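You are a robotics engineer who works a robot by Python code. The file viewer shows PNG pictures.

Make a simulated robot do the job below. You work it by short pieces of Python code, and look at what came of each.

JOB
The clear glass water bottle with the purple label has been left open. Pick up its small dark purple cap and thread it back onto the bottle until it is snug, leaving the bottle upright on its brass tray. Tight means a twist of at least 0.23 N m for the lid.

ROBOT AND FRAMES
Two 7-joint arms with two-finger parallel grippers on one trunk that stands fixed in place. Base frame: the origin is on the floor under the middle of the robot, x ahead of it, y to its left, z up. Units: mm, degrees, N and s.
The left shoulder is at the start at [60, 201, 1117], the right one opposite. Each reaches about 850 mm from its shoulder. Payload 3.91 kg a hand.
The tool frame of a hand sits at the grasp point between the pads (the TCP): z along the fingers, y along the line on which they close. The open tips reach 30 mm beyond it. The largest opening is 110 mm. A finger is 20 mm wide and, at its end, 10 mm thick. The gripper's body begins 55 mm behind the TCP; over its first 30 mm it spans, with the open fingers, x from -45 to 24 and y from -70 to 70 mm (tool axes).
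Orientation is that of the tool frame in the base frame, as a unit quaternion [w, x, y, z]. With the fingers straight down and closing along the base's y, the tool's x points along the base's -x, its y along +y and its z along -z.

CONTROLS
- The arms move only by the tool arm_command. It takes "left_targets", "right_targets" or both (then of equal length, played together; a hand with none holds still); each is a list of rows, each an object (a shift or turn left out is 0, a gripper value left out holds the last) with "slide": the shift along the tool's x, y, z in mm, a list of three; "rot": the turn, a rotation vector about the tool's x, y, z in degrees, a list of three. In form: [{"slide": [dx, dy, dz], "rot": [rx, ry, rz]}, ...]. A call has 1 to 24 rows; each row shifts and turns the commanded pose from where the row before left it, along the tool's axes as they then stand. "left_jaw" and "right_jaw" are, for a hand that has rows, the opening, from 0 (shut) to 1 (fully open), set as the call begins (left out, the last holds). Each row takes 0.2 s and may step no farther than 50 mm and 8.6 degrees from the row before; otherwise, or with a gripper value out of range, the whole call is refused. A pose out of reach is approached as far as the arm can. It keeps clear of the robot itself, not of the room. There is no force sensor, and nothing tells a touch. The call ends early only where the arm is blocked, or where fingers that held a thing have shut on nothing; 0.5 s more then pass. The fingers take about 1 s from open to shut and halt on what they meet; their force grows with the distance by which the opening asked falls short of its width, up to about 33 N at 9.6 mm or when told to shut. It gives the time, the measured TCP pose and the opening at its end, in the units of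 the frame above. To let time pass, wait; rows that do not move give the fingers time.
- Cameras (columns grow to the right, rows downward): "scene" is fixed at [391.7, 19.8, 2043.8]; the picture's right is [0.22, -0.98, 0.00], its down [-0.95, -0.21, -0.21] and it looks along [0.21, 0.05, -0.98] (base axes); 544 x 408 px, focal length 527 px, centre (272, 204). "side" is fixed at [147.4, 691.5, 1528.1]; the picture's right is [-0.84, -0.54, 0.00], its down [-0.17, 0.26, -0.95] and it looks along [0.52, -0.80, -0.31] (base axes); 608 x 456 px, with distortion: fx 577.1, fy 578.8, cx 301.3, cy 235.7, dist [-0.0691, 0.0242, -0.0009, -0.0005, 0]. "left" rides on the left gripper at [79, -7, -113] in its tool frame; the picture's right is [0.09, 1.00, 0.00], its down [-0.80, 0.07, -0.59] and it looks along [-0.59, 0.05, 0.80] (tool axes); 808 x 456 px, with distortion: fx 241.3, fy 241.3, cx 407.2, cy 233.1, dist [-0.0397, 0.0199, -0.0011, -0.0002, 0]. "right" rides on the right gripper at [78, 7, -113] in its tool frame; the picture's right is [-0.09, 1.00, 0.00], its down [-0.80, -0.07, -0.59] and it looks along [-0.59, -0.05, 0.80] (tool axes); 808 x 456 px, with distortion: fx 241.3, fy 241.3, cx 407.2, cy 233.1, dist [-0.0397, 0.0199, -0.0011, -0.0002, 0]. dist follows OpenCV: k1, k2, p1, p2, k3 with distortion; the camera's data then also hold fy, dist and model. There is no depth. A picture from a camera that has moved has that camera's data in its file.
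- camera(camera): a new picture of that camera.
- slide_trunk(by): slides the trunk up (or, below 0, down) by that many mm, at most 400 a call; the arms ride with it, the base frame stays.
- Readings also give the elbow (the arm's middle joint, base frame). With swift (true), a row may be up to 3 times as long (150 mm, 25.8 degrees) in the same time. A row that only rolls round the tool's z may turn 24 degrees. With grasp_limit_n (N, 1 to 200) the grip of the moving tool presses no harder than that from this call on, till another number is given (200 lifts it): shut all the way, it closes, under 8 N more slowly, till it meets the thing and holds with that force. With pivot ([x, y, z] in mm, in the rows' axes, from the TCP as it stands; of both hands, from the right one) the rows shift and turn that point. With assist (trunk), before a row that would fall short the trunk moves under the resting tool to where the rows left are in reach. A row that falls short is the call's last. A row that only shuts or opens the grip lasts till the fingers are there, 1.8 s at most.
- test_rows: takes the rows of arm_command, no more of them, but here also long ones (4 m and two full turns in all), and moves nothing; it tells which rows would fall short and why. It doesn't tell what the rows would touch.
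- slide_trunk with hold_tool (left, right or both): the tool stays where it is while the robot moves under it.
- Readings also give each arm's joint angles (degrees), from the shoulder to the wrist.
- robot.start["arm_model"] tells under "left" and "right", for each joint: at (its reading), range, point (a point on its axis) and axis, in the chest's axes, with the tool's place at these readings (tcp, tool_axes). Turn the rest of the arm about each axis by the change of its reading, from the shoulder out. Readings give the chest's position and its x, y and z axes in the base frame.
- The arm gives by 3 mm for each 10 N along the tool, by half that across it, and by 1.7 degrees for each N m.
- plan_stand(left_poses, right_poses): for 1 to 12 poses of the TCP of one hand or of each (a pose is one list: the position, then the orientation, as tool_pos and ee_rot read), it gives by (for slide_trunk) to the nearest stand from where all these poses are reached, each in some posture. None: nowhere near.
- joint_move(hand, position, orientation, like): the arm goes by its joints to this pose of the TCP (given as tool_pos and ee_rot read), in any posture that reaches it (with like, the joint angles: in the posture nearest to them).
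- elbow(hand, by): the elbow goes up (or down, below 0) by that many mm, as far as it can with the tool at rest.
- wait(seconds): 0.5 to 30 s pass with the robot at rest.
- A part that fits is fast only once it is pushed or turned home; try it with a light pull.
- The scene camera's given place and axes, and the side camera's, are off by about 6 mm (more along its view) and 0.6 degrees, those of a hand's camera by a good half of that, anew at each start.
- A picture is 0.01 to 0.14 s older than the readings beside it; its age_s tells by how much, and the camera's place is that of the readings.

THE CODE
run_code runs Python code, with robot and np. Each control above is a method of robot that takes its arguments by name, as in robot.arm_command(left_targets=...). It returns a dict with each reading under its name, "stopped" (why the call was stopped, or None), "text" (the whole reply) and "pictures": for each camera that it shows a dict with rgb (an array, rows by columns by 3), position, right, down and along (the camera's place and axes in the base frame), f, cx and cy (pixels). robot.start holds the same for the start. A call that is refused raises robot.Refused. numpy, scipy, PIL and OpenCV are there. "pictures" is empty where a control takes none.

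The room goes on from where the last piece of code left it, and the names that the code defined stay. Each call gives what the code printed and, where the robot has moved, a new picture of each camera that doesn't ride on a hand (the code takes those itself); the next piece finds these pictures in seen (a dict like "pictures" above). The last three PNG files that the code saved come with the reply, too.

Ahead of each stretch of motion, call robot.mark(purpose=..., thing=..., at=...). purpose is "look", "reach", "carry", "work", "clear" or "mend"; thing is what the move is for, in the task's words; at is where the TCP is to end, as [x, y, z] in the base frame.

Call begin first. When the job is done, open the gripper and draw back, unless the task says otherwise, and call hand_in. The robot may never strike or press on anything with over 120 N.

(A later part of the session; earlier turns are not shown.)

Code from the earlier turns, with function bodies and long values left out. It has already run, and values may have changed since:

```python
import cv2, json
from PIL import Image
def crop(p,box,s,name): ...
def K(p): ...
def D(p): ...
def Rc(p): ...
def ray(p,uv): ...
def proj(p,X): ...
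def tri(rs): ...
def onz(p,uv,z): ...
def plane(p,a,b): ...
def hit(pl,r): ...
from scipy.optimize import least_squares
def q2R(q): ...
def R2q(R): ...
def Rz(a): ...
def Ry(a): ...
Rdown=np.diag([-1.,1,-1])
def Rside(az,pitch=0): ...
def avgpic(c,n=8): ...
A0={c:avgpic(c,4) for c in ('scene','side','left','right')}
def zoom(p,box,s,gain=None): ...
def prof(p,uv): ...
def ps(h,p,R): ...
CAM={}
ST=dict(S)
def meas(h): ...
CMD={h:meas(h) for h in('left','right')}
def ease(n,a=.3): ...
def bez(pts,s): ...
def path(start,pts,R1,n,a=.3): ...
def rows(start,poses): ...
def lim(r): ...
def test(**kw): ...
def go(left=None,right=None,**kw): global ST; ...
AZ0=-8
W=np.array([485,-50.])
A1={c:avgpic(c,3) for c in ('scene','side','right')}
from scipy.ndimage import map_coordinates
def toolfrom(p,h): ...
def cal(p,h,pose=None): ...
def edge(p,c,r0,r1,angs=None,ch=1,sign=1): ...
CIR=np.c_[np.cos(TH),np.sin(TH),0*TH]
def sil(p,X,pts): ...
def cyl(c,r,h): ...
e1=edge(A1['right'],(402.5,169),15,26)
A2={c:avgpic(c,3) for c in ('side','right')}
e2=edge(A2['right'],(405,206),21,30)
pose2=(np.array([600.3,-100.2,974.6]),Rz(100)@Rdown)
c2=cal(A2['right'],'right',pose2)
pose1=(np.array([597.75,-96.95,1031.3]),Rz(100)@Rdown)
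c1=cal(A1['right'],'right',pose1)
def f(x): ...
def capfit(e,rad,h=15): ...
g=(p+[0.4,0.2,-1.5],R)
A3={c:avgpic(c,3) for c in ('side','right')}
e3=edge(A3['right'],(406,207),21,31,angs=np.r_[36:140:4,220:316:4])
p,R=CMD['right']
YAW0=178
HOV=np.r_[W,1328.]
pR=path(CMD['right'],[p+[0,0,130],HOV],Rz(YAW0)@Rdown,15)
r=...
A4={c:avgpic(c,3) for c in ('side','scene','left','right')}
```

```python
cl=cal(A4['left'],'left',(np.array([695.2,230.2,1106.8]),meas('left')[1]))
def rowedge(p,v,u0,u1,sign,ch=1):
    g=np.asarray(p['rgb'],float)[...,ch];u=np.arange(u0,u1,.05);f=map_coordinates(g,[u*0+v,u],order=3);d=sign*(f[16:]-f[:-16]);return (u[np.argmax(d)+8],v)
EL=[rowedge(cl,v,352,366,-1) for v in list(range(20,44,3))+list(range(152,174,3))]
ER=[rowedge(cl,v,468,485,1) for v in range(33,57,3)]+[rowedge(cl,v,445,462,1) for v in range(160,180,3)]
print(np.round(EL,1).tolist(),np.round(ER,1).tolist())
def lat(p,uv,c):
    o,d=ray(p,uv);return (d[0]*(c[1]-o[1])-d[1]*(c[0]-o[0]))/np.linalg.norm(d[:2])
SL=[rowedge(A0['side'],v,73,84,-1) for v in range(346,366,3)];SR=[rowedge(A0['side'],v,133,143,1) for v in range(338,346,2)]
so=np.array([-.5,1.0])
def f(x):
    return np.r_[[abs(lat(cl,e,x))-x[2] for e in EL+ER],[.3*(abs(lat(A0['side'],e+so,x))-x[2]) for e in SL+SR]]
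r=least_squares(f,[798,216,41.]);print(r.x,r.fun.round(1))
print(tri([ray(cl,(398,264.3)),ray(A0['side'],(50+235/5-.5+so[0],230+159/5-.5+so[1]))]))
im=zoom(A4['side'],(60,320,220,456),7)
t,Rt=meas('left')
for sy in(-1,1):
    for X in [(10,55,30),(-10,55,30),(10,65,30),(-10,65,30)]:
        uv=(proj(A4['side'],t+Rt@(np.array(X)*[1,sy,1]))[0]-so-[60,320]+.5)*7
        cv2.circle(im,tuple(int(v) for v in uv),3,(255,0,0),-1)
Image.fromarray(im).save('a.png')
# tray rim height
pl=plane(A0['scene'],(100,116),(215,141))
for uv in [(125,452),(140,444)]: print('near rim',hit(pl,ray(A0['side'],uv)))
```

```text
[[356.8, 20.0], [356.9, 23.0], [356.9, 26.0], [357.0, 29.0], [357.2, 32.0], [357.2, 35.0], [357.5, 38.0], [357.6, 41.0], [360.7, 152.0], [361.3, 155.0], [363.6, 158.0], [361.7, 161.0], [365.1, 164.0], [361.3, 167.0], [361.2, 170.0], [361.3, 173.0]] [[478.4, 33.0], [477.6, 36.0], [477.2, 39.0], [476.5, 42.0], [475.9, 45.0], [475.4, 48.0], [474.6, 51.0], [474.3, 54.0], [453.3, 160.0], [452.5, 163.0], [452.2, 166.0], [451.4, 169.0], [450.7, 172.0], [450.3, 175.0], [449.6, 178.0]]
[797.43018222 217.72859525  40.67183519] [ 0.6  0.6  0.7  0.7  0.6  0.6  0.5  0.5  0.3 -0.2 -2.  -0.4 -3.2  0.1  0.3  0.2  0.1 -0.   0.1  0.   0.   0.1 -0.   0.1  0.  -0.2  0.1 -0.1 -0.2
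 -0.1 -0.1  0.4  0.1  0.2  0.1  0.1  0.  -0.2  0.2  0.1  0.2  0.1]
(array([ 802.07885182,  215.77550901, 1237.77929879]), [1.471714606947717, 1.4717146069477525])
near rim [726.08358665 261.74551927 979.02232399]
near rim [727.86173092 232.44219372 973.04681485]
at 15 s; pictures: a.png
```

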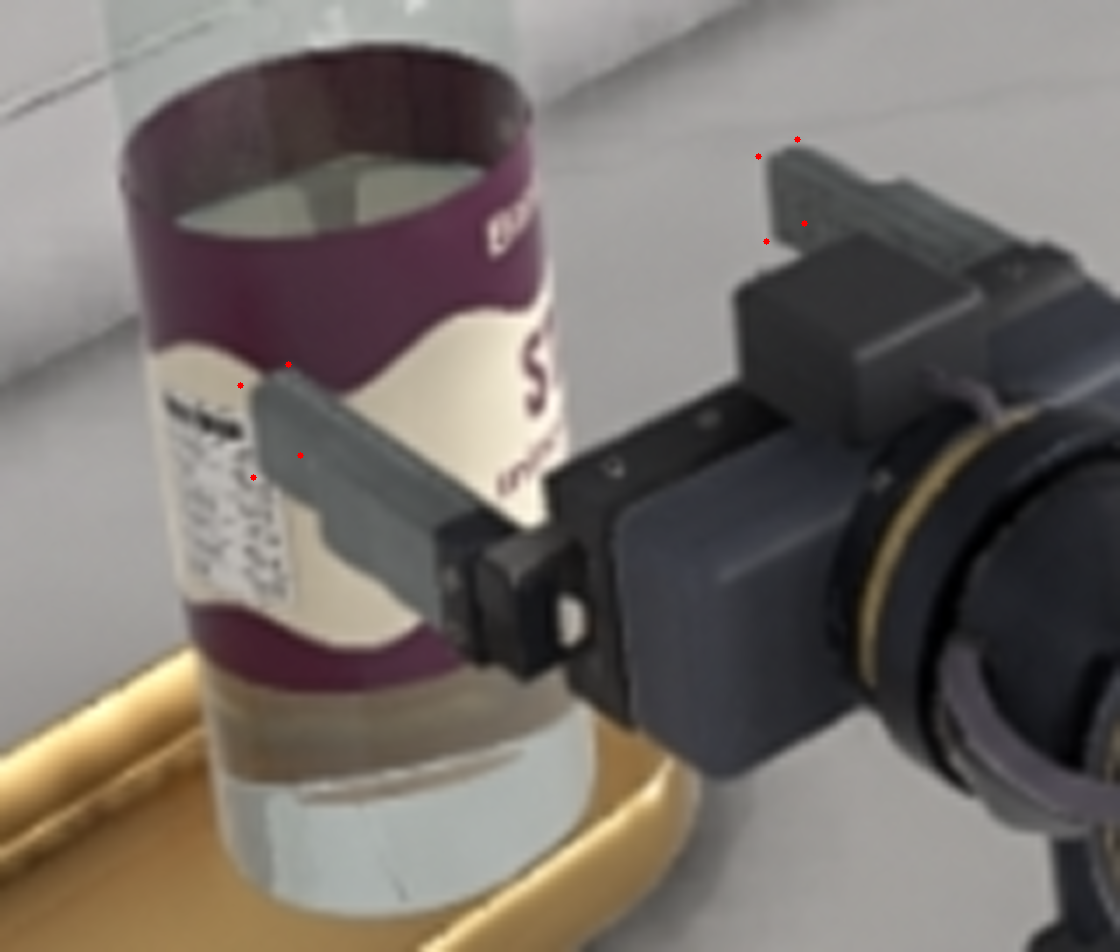

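```python
B=np.array([797,217.5,1105.])
robot.mark(purpose='reach',thing='glass water bottle',at=B.tolist())
r=go(left=path(CMD['left'],[B],Rside(AZ0),7))
A5={c:avgpic(c,3) for c in ('side','scene','left')};ST5=ST
Image.fromarray(zoom(A5['left'],(0,0,808,456),2)).save('a.png')
```

```text
t: 16.8
left_tool_pos: [798.3, 216.5, 1105.1]
left_ee_rot: [0.704, 0.049, 0.707, -0.047]
left_finger_gap: 110.0
left_joint angles: [-16.0, 62.9, -40.5, 69.4, -18.1, -42.0, 29.1]
left_elbow: [350.2, 176.1, 1290.0]
right_tool_pos: [483.5, -51.1, 1328.4]
right_ee_rot: [-0.001, 1.0, -0.016, 0.001]
right_finger_gap: 31.6
right_joint angles: [-28.7, 37.3, 13.8, 39.9, -25.9, 114.7, -146.0]
right_elbow: [239.0, -200.4, 1402.1]
left joints allow a turn about the tool's z of: [290.0, -360.0]
trunk travel left (down, up): [-561.0, 29.0]
chest position: [2.1, 1.0, 1116.2]
chest axes: [[1.0, 0.0, -0.0026], [0.0, 1.0, -0.0002], [0.0026, 0.0002, 1.0]] 
stopped: None
left err [ 1.3 -1.   0.1] [0.18 0.23 0.22]
right err [-1.5 -1.1  0.4] [ 0.11 -0.12  0.17]
at 17 s; pictures: scene, side, a.png
```

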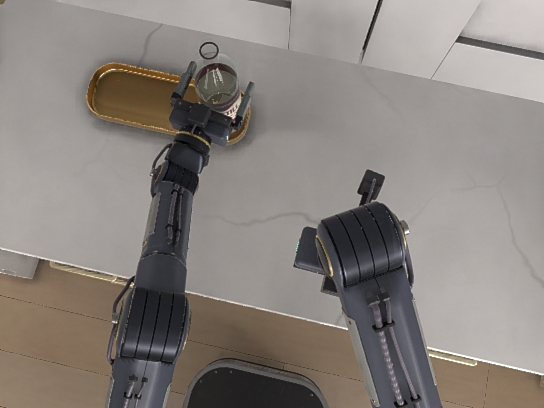

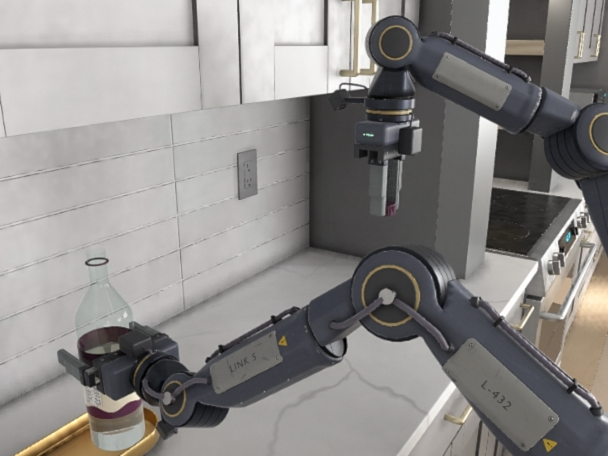

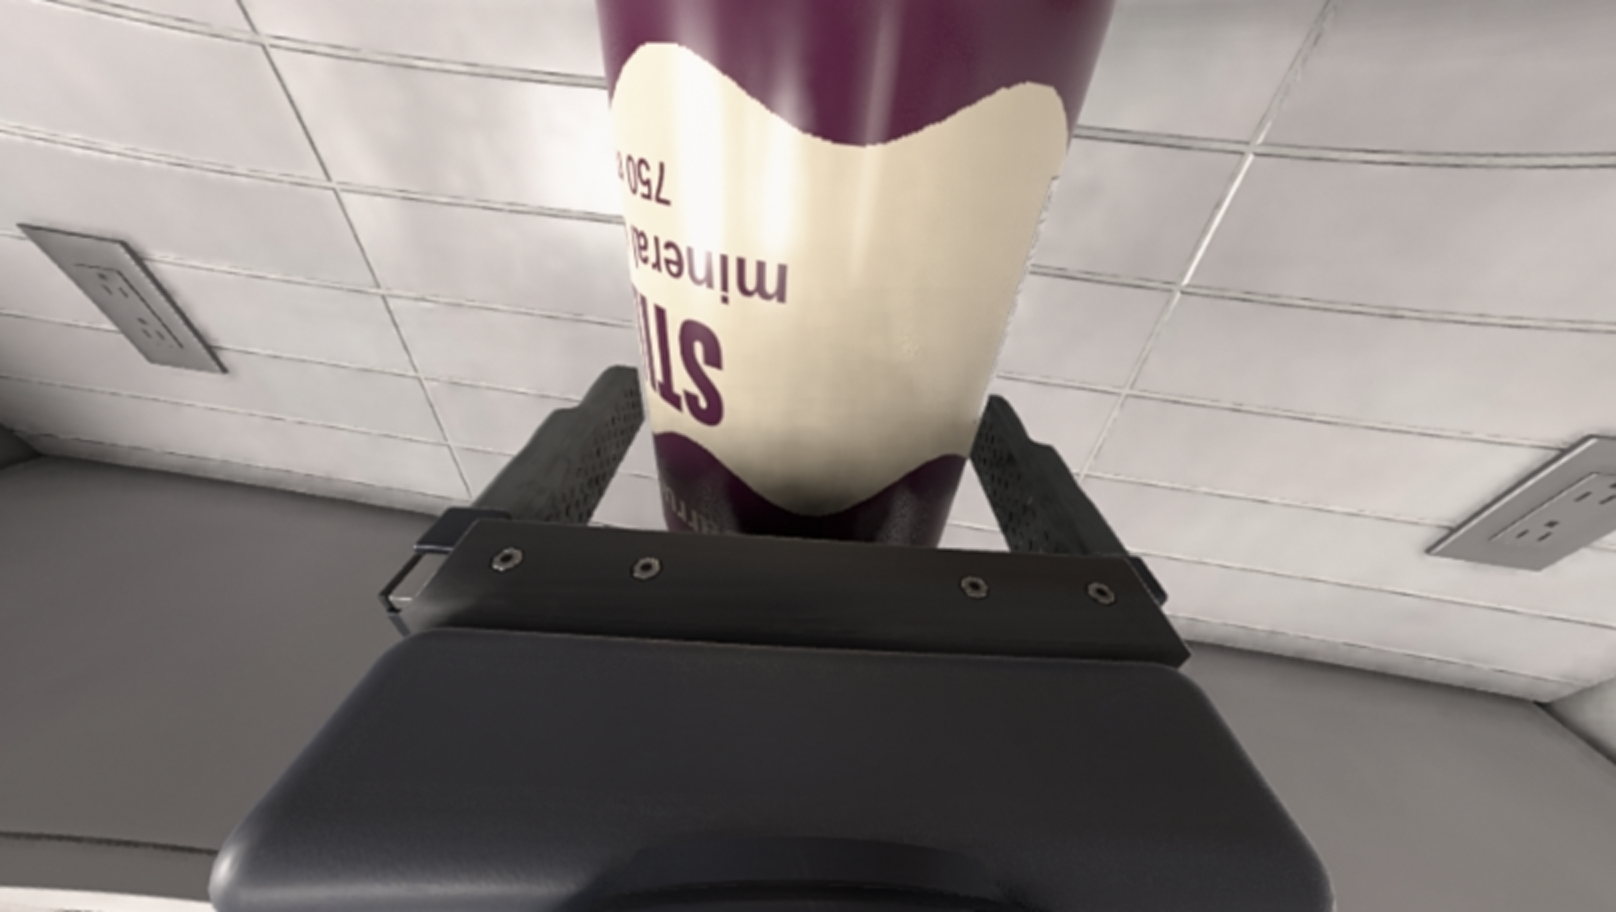

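```python
def botfit(p,rad=41,low=True):
    E=[rowedge(p,v,292,312,-1) for v in range(4,40,4)]+[rowedge(p,v,530,562,1) for v in range(4,52,4)]
    if low: E+=[rowedge(p,v,322,338,-1) for v in range(228,258,3)]+[rowedge(p,v,465,484,1) for v in range(242,268,3)]
    def f(x):
        c=np.array([0,x[0],x[1]]);a=np.array([1,np.radians(x[2]),np.radians(x[3])]);out=[]
        for e in E:
            o,d=ray(CAM['left'],e);n=np.cross(a,d);out.append(abs((c-o)@n)/np.linalg.norm(n)-rad)
        return np.r_[out,x[2:]*(.01 if low else 10)]
    r=least_squares(f,np.zeros(4),loss='cauchy',f_scale=.3);return r.x.round(2),abs(r.fun).max().round(2)
bf=botfit(A5['left']);print(bf)
if abs(bf[0][0])<2.5 and abs(bf[0][1])<8:
    p,R=CMD['left'];g=(p+R[:,1]*bf[0][0],R)
    r=go(left=[g]*5,left_jaw=0,grasp_limit_n=200)
    GB=CMD['left']
    A6={c:avgpic(c,3) for c in ('side','scene','left')};ST6=ST
    Image.fromarray(zoom(A6['left'],(0,0,808,456),2)).save('a.png');print(botfit(A6['left'],low=False))
```

```text
(array([ 0.41,  0.6 , -0.21,  0.13]), np.float64(0.18))
t: 18.3
left_tool_pos: [799.2, 216.7, 1106.2]
left_ee_rot: [0.706, 0.051, 0.705, -0.049]
left_finger_gap: 82.9
left_joint angles: [-15.9, 62.9, -40.4, 69.2, -18.2, -42.1, 29.1]
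left_elbow: [350.0, 176.1, 1291.1]
right_tool_pos: [483.5, -51.2, 1328.3]
right_ee_rot: [-0.001, 1.0, -0.016, 0.001]
right_finger_gap: 31.6
right_joint angles: [-28.7, 37.3, 13.8, 39.9, -25.9, 114.7, -146.1]
right_elbow: [239.7, -199.8, 1401.5]
left joints allow a turn about the tool's z of: [290.0, -360.0]
trunk travel left (down, up): [-561.0, 29.0]
chest position: [1.8, 0.9, 1116.2]
chest axes: [[1.0, 0.0, -0.0024], [0.0, 1.0, -0.0001], [0.0024, 0.0001, 1.0]] 
stopped: None
left err [ 2.1 -1.2  1.2] [ 0.16 -0.09 -0.11]
right err [-1.5 -1.2  0.3] [ 0.11 -0.12  0.17]
(array([-0.58,  0.17, -0.  ,  0.  ]), np.float64(0.47))
at 18 s; pictures: scene, side, a.png
```

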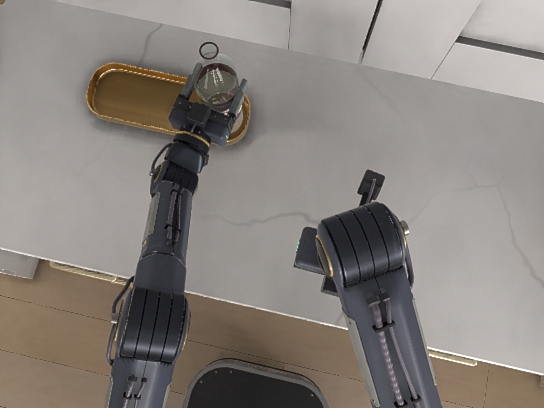

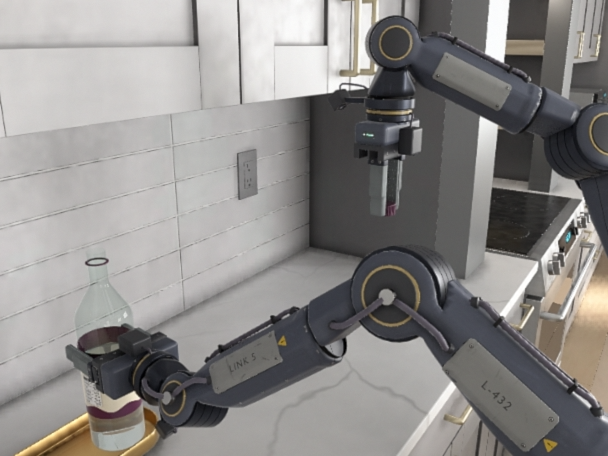

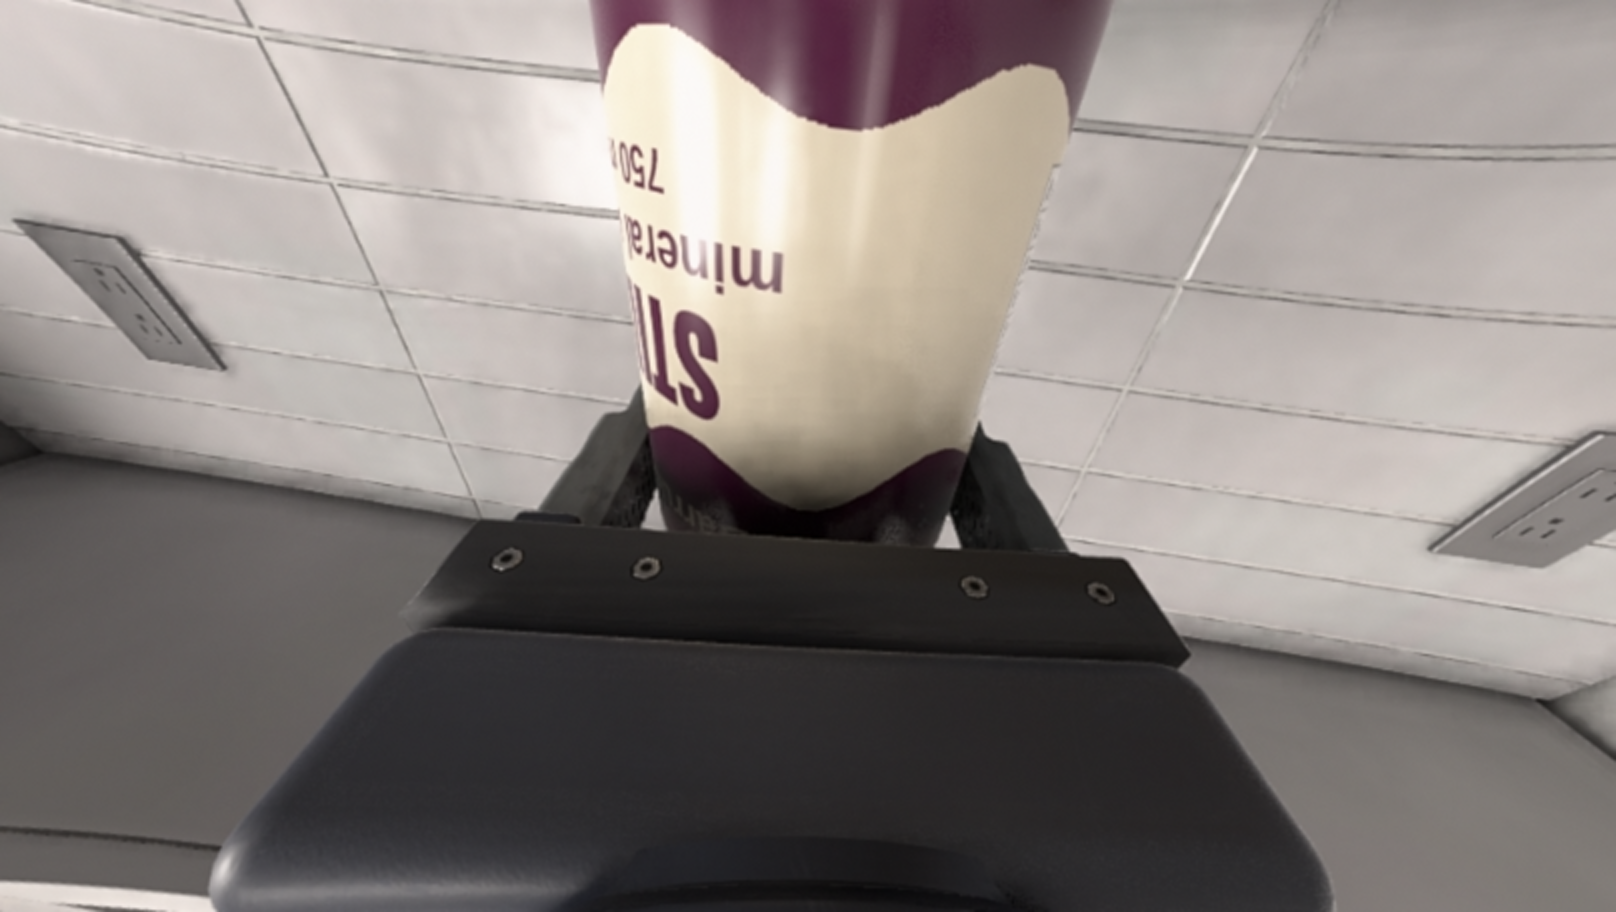

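```python
def shift(pa,pb,box=(315,110,405,215),m=25):
    a=pa['rgb'][...,1].astype(np.float32);b=pb['rgb'][...,1].astype(np.float32)
    T=a[box[1]:box[3],box[0]:box[2]];I=b[box[1]-m:box[3]+m,box[0]-m:box[2]+m]
    M=cv2.matchTemplate(I,T,cv2.TM_CCOEFF_NORMED);_,v,_,l=cv2.minMaxLoc(M);return l[0]-m,l[1]-m,round(v,2)
AZ1=-48
up=GB[0]+[0,0,58]
pU=path(GB,[up],GB[1],6)
end=np.r_[W,1102.]
pC=path(pU[-1],[up+[-170,-70,4],np.r_[W+[70,90],1135],np.r_[W,1128],np.r_[W,1122],end],Rside(AZ1),22,a=.35)
print(np.round([p for p,_ in pC]))
t=test(left=pU[-1:]+pC)
assert 'every row' in t['text']
robot.mark(purpose='carry',thing='glass water bottle',at=end.tolist())
r=go(left=pU)
A7={c:avgpic(c,1) for c in ('side','left')}
sh=shift(A6['left'],A7['left']);print(sh)
if not r['stopped'] and abs(sh[1])<=6 and sh[2]>.8:
    r=go(left=pC)
A8={c:avgpic(c,4) for c in ('side','scene','left','right')};ST8=ST
print(shift(A6['left'],A8['left']))
Image.fromarray(zoom(A8['left'],(0,0,808,456),2)).save('a.png')
Image.fromarray(zoom(A8['right'],(0,0,808,456),2)).save('b.png')
Image.fromarray(zoom(A8['side'],(310,170,460,456),4)).save('c.png')
```

```text
[[ 792.  216. 1163.]
 [ 784.  212. 1163.]
 [ 772.  207. 1163.]
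 [ 758.  200. 1163.]
 [ 741.  191. 1163.]
 [ 721.  180. 1162.]
 [ 699.  166. 1161.]
 [ 678.  151. 1159.]
 [ 657.  135. 1157.]
 [ 637.  119. 1154.]
 [ 618.  101. 1151.]
 [ 599.   83. 1148.]
 [ 581.   65. 1145.]
 [ 563.   45. 1141.]
 [ 546.   26. 1137.]
 [ 530.    6. 1133.]
 [ 515.  -11. 1129.]
 [ 504.  -26. 1126.]
 [ 494.  -38. 1121.]
 [ 488.  -47. 1115.]
 [ 485.  -50. 1108.]
 [ 485.  -50. 1102.]]
{'left_targets': (np.float64(58.0), np.float64(2.4))}
every row is in reach
t: 20.6
left_tool_pos: [796.3, 217.7, 1164.4]
left_ee_rot: [0.705, 0.051, 0.706, -0.05]
left_finger_gap: 82.9
left_joint angles: [-18.6, 56.6, -41.1, 69.5, -23.5, -36.5, 32.9]
left_elbow: [328.0, 179.6, 1321.0]
right_tool_pos: [483.9, -50.7, 1328.4]
right_ee_rot: [-0.001, 1.0, -0.016, 0.001]
right_finger_gap: 31.6
right_joint angles: [-28.8, 37.2, 13.8, 39.8, -25.9, 114.9, -146.0]
right_elbow: [239.9, -200.6, 1403.1]
left joints allow a turn about the tool's z of: [290.0, -350.0]
trunk travel left (down, up): [-561.0, 29.0]
chest position: [3.3, 1.6, 1115.2]
chest axes: [[1.0, 0.0, -0.0036], [0.0, 1.0, -0.0005], [0.0036, 0.0005, 1.0]] 
stopped: None
left err [-0.8 -0.2  1.4] [ 0.09  0.08 -0.19]
right err [-1.1 -0.7  0.4] [ 0.11 -0.12  0.17]
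(0, 0, 0.99)
t: 25.2
left_tool_pos: [485.4, -51.0, 1102.3]
left_ee_rot: [0.646, 0.285, 0.647, -0.288]
left_finger_gap: 82.9
left_joint angles: [-44.3, 46.1, -31.8, 124.9, -29.6, -73.6, 13.2]
left_elbow: [234.1, 122.0, 1393.7]
right_tool_pos: [485.0, -51.8, 1327.7]
right_ee_rot: [-0.002, 1.0, -0.016, 0.001]
right_finger_gap: 31.6
right_joint angles: [-28.7, 37.4, 13.7, 39.8, -25.9, 114.8, -146.1]
right_elbow: [241.1, -202.5, 1402.4]
left joints allow a turn about the tool's z of: [150.0, -320.0]
trunk travel left (down, up): [-561.0, 29.0]
chest position: [2.5, -0.4, 1116.1]
chest axes: [[1.0, 0.0, -0.0028], [0.0, 1.0, 0.0002], [0.0028, -0.0002, 1.0]] 
stopped: None
left err [ 0.4 -1.   0.3] [-0.19  0.17  0.2 ]
right err [ 0.  -1.8 -0.3] [ 0.23 -0.12  0.17]
(0, 0, 0.73)
at 25 s; pictures: scene, side, a.png, b.png, c.png
```

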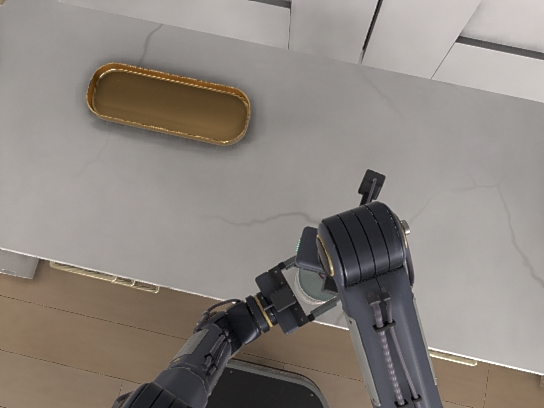

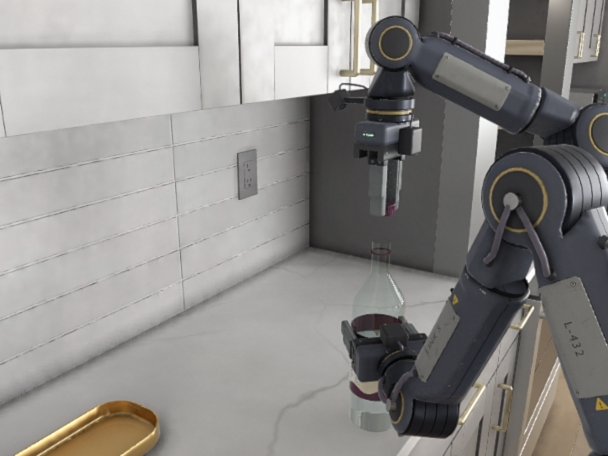

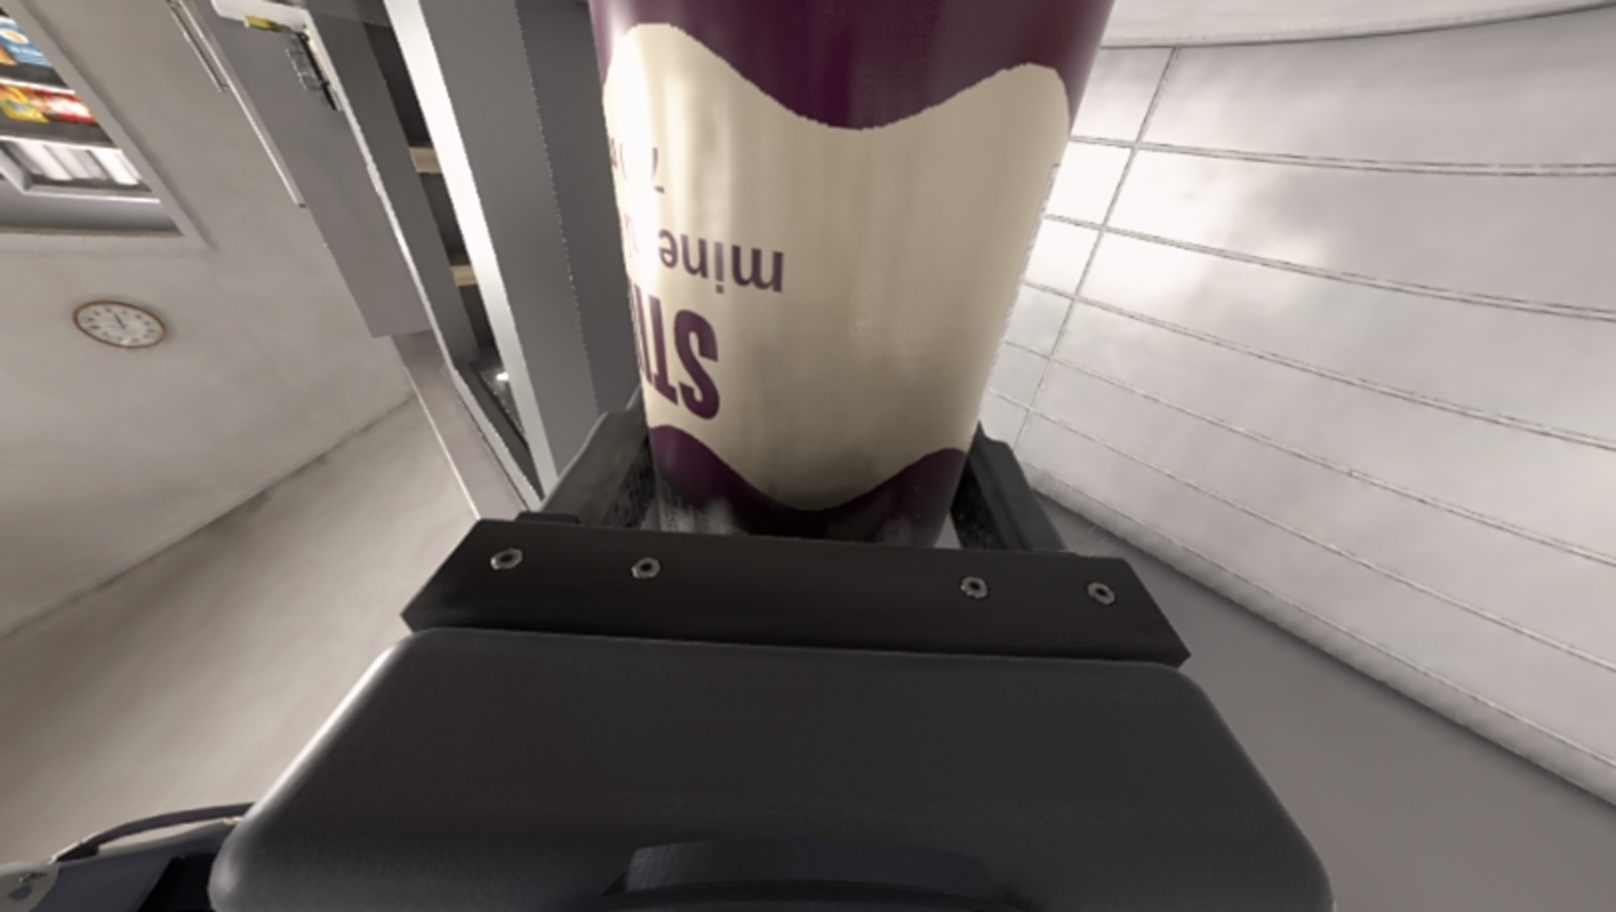

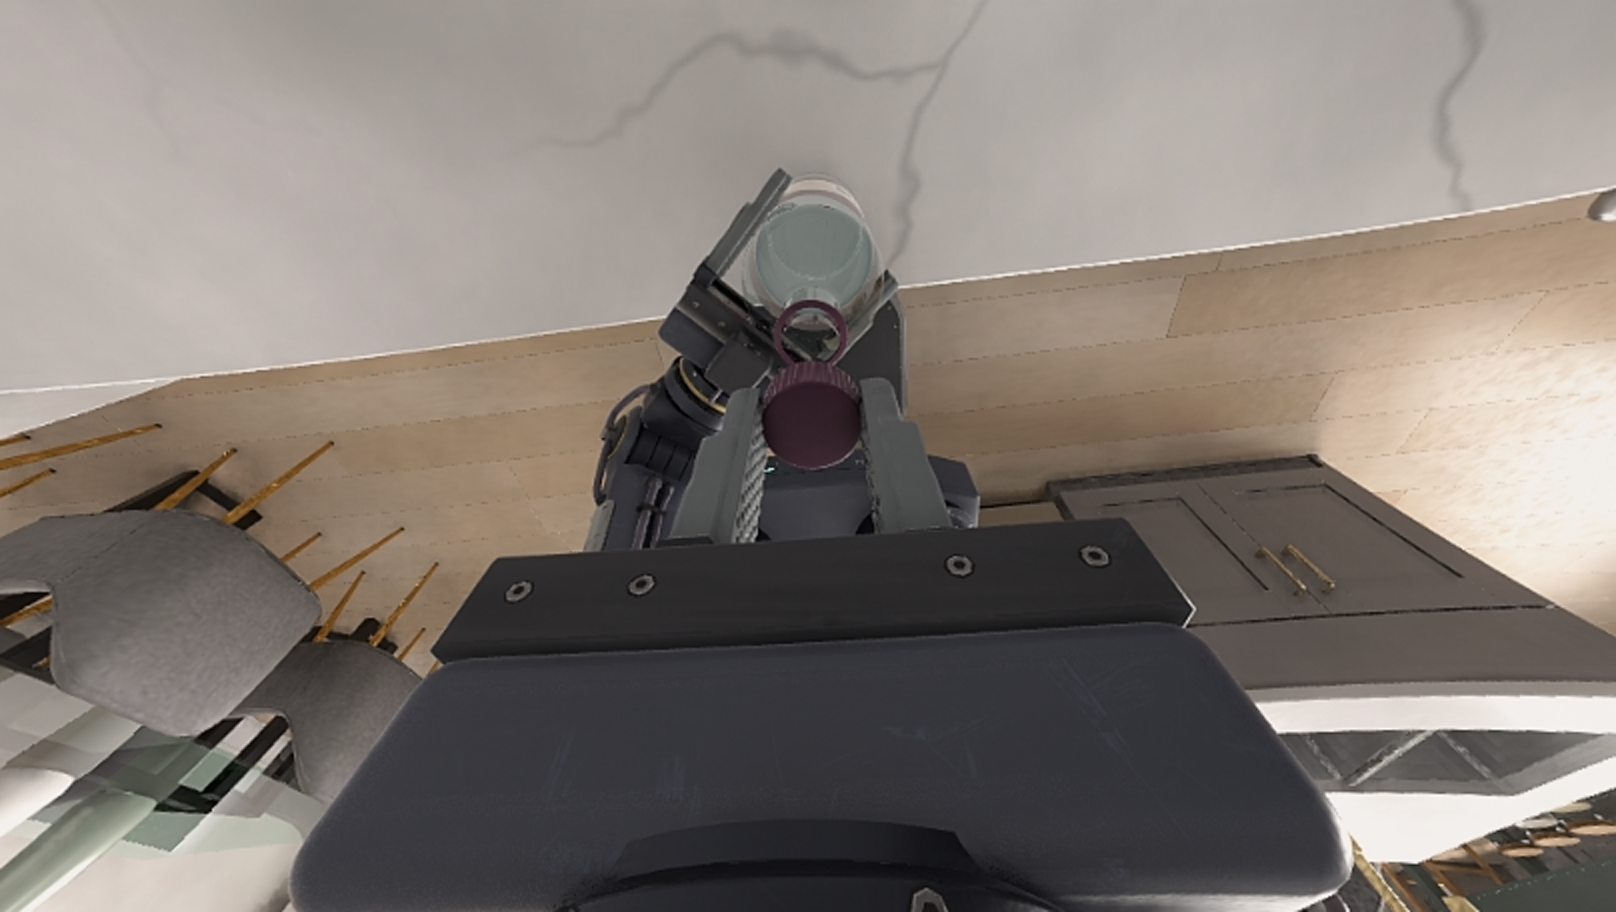

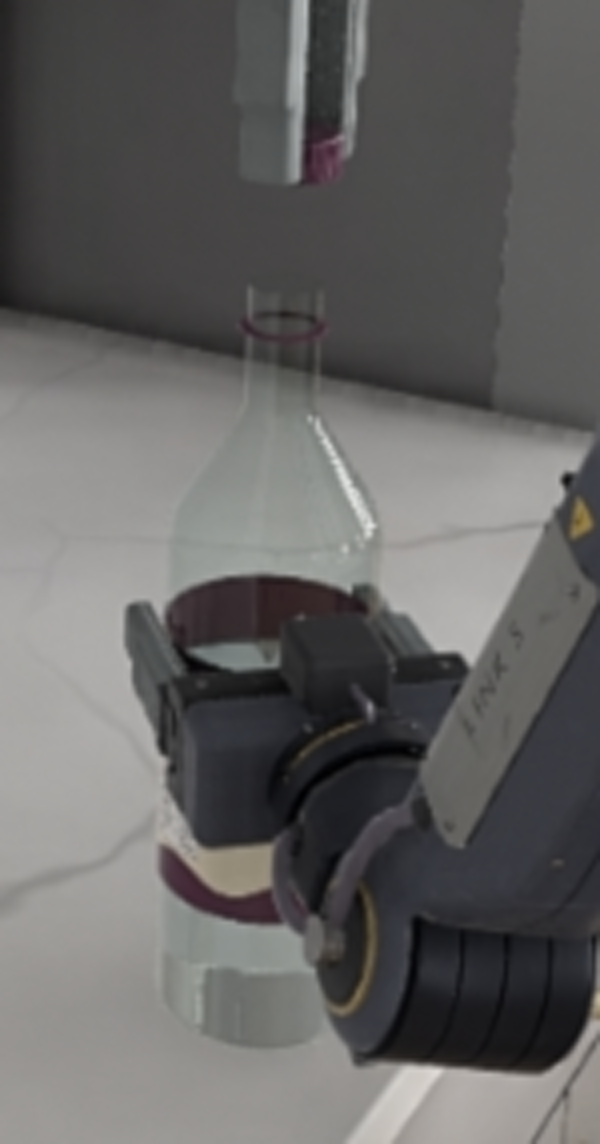

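```python
print(toolfrom(A8['right'],'right')[0],toolfrom(A8['left'],'left')[0])
t,Rt=meas('right');c8=cal(A8['right'],'right',(t,Rt))
capX=t+cyl(np.array([0,0,32.8]),16,-15)@Rt.T
box=(360,190,405,265);s=16
im=zoom(A8['side'],box,s,(30,170))
for uv in (proj(A8['side'],capX)-box[:2]+.5)*s: cv2.circle(im,tuple(int(v) for v in uv),1,(0,255,0),-1)
for X in [(10,-15.8,30),(-10,-15.8,30),(10,-25.8,30),(-10,-25.8,30),(-10,15.8,30),(-10,25.8,30)]:
    uv=(proj(A8['side'],t+Rt@np.array(X))[0]-box[:2]+.5)*s;cv2.circle(im,tuple(int(v) for v in uv),3,(255,0,0),-1)
im2=zoom(A8['right'],(370,140,445,240),12,(0,200))
Image.fromarray(np.hstack([im,im2])).save('a.png')
```

```text
[ 485.62716798  -50.52742624 1328.35607066] [ 485.41192231  -47.7566605  1102.52043195]
at 25 s; pictures: a.png
```

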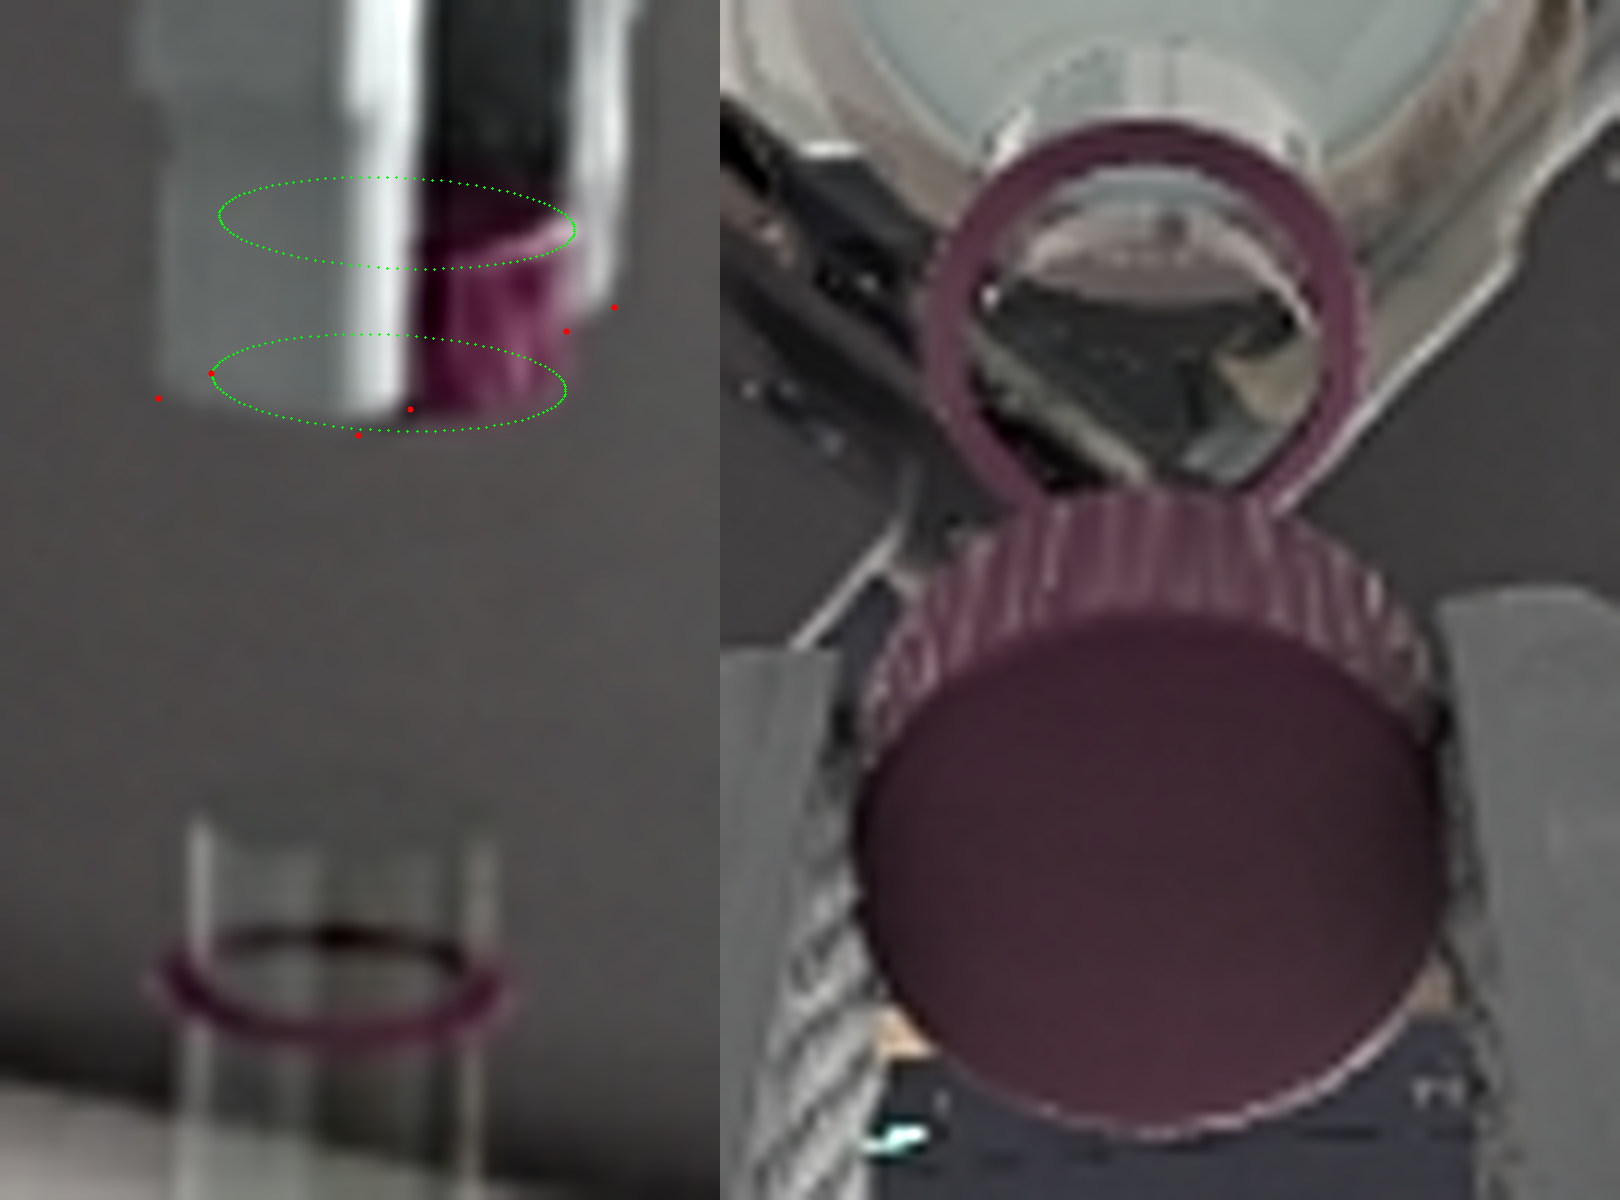

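```python
so=np.array([-5/16,10/16])
def ringpts(p,c,r0,r1,angs):
    g=np.asarray(p['rgb'],float);g=(g[...,0]-g[...,1])/(g.sum(2)+30);out=[]
    for a in np.radians(angs):
        rr=np.arange(r0,r1,.1);u=c[0]+rr*np.cos(a);v=c[1]+rr*np.sin(a);f=map_coordinates(g,[v,u],order=3);w=np.clip(f-f.max()*.5,0,None)
        out.append(((u*w).sum()/w.sum(),(v*w).sum()/w.sum()))
    return np.array(out)
rp=ringpts(A8['right'],(405,167.5),12,22,np.arange(140,401,6))
sc=np.array([360+334/16-.5,190+982/16-.5])+so
def f(x): return np.r_[sil(c8,x[:3]+x[3]*CIR,rp),3*(proj(A8['side'],x[:3])[0]-sc)]
r=least_squares(f,[485,-50,1234,14.5],loss='soft_l1',f_scale=.4);print(r.x.round(2),r.fun.round(1))
RING=r.x[:3];print('ring-tool',RING-t, 'cap base',t+Rt@[0,0,32.8])
o,d=ray(A8['side'],np.array([360+345/16-.5,190+822/16-.5])+so);k=((RING-o)[:2]@d[:2])/(d[:2]@d[:2]);print('mouth',o+k*d)
```

```text
[ 486.91  -50.67 1236.01   14.33] [-0.6 -1.4 -1.2  0.4  0.1  0.6  0.8  0.5 -0.  -0.2 -0.6 -0.2  0.  -0.  -0.1  0.   0.   0.  -0.1  0.  -0.1  0.2  0.1 -0.   0.   0.  -0.   0.1  0.
 -0.1 -0.1 -0.  -0.2 -0.2 -0.7 -0.5  0.   0.1  0.4  0.3  0.5  0.2  0.   0.3  1.7 -0.1]
ring-tool [  1.90762426   1.12548573 -91.68663701] cap base [ 485.06768154  -51.66988356 1294.90032791]
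mouth [ 487.31269406  -50.48894767 1251.67151202]
at 25 s; pictures: none, as the robot has not moved
```

```python
robot.mark(purpose='carry',thing='dark purple cap',at=[487,-50,1275])
r=go(right=path(CMD['right'],[[486.7,-49.7,1310],[486.7,-49.7,1290]],CMD['right'][1],5))
A9={c:avgpic(c,4) for c in ('side','right')};ST9=ST
def view(A,name='a.png'):
    t,Rt=meas('right');capX=t+cyl(np.array([0,0,32.8]),16,-15)@Rt.T
    box=(358,215,408,265);s=20
    im=zoom(A['side'],box,s,(30,170))
    for uv in (proj(A['side'],np.vstack([capX,RING+14.3*CIR])[::3])-so-box[:2]+.5)*s: cv2.circle(im,tuple(int(v) for v in uv),1,(0,255,0),-1)
    im2=zoom(A['right'],(365,145,450,245),10,(0,200))
    Image.fromarray(np.hstack([im,im2])).save(name);print('from cam',toolfrom(A['right'],'right')[0].round(1))
view(A9)
t,Rt=meas('right');c9=cal(A9['right'],'right',(t,Rt))
cc=proj(c9,RING)[0];rp9=ringpts(A9['right'],cc,14,24,np.arange(170,371,6))
r=least_squares(lambda x:sil(c9,np.r_[x,RING[2]]+14.33*CIR,rp9),RING[:2],loss='soft_l1',f_scale=.4);print(r.x,r.x-t[:2],r.fun.round(1))
```

```text
t: 27.1
left_tool_pos: [484.9, -51.5, 1102.4]
left_ee_rot: [0.646, 0.286, 0.647, -0.288]
left_finger_gap: 82.9
left_joint angles: [-44.4, 46.1, -31.8, 124.9, -29.5, -73.5, 13.1]
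left_elbow: [234.1, 122.0, 1393.7]
right_tool_pos: [486.4, -49.5, 1290.3]
right_ee_rot: [-0.002, 1.0, -0.016, 0.001]
right_finger_gap: 31.6
right_joint angles: [-26.1, 34.9, 14.1, 50.7, -24.7, 106.6, -144.2]
right_elbow: [233.0, -219.5, 1408.2]
right joints allow a turn about the tool's z of: [340.0, -30.0]
trunk travel left (down, up): [-561.0, 29.0]
chest position: [2.3, -0.5, 1116.1]
chest axes: [[1.0, 0.0, -0.0026], [0.0, 1.0, 0.0002], [0.0026, -0.0002, 1.0]] 
stopped: None
left err [-0.1 -1.5  0.4] [-0.12  0.14  0.12]
right err [-0.3  0.2  0.3] [ 0.23 -0.12  0.17]
from cam [ 487.4  -49.4 1289.7]
[486.22350646 -50.59997888] [-0.17649354 -1.09997888] [-1.  -1.6 -1.5 -1.3 -1.1  0.2  0.4  0.2 -0.1 -0.3 -0.2  0.1  0.2  0.2  0.2  0.   0.1  0.   0.   0.1 -0.1 -0.2 -0.1 -0.1 -0.2  0.  -0.  -0.1 -0.1
  0.  -0.1  0.  -1.2 -1.4]
at 27 s; pictures: scene, side, a.png
```

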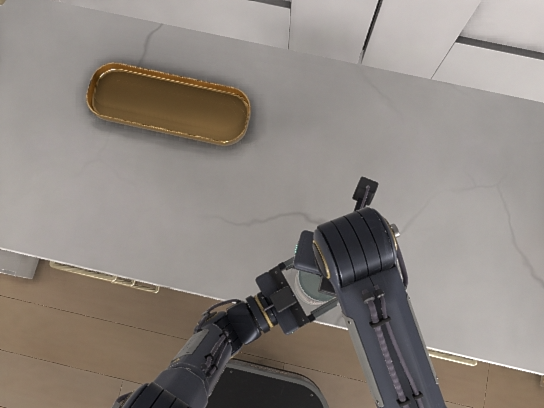

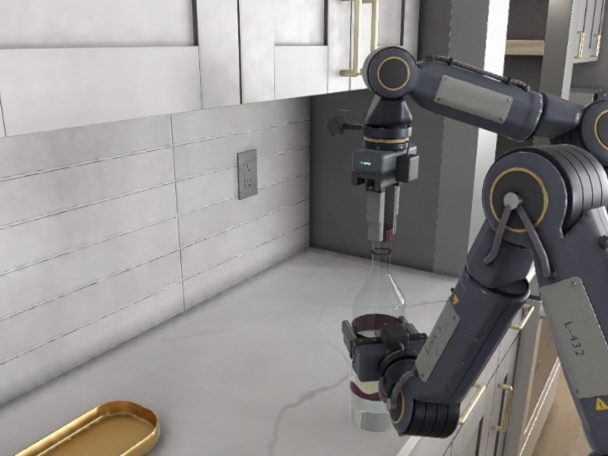

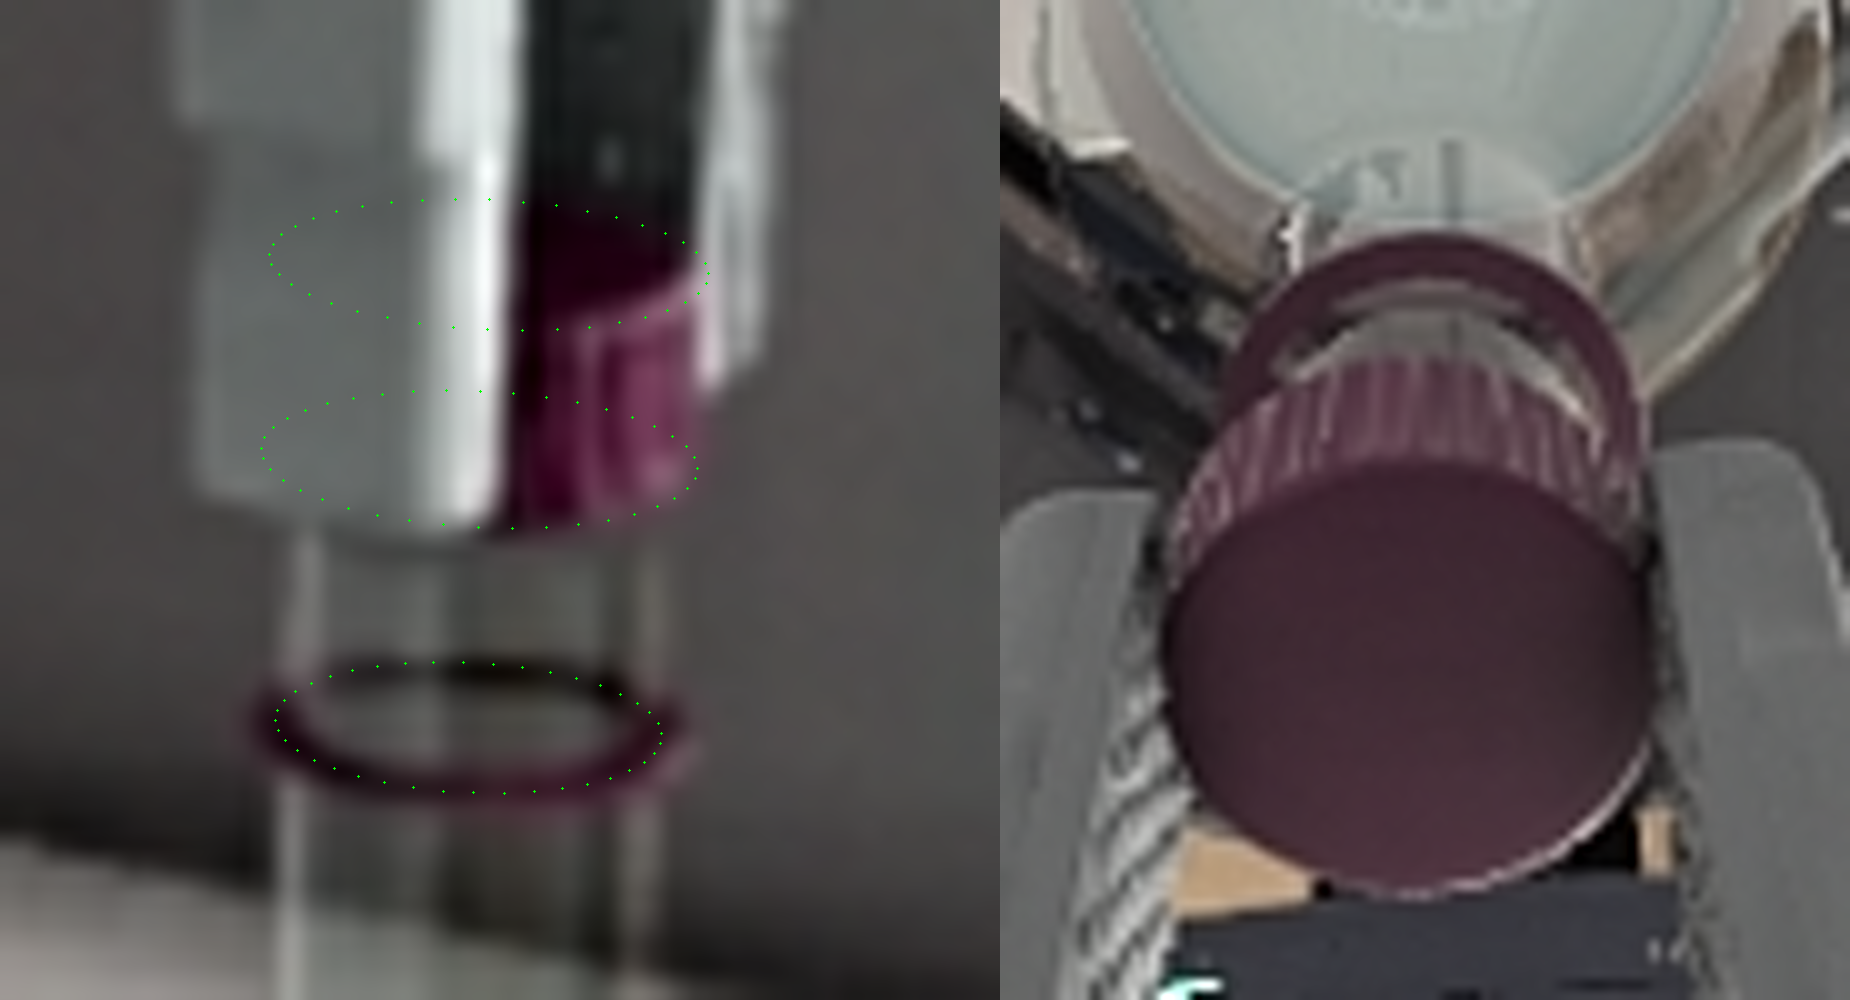

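```python
XY=np.array([486.5,-50.7])
R0=CMD['right'][1]
r=go(right=[(np.r_[XY,z],R0) for z in (1288,1285,1281,1278,1275.5)])
A10={c:avgpic(c,4) for c in ('side','right','left')};ST10=ST
view(A10);print(shift(A8['left'],A10['left']))
```

```text
t: 28.5
left_tool_pos: [485.1, -51.2, 1102.1]
left_ee_rot: [0.646, 0.286, 0.647, -0.286]
left_finger_gap: 82.9
left_joint angles: [-44.4, 46.1, -31.8, 124.9, -29.6, -73.4, 13.1]
left_elbow: [234.1, 122.0, 1393.7]
right_tool_pos: [486.0, -51.2, 1275.8]
right_ee_rot: [0.001, 1.0, -0.017, -0.001]
right_finger_gap: 31.6
right_joint angles: [-25.2, 34.3, 14.1, 54.2, -24.5, 104.0, -143.7]
right_elbow: [230.9, -220.7, 1406.4]
right joints allow a turn about the tool's z of: [340.0, -30.0]
trunk travel left (down, up): [-561.0, 29.0]
chest position: [2.3, -0.4, 1116.1]
chest axes: [[1.0, 0.0, -0.0027], [0.0, 1.0, 0.0002], [0.0027, -0.0002, 1.0]] 
stopped: None
left err [ 0.1 -1.2  0.1] [0.03 0.07 0.27]
right err [-0.5 -0.5  0.3] [-0.11  0.12  0.05]
from cam [ 487.5  -48.8 1276.3]
(0, 0, 1.0)
at 29 s; pictures: scene, side, a.png
```

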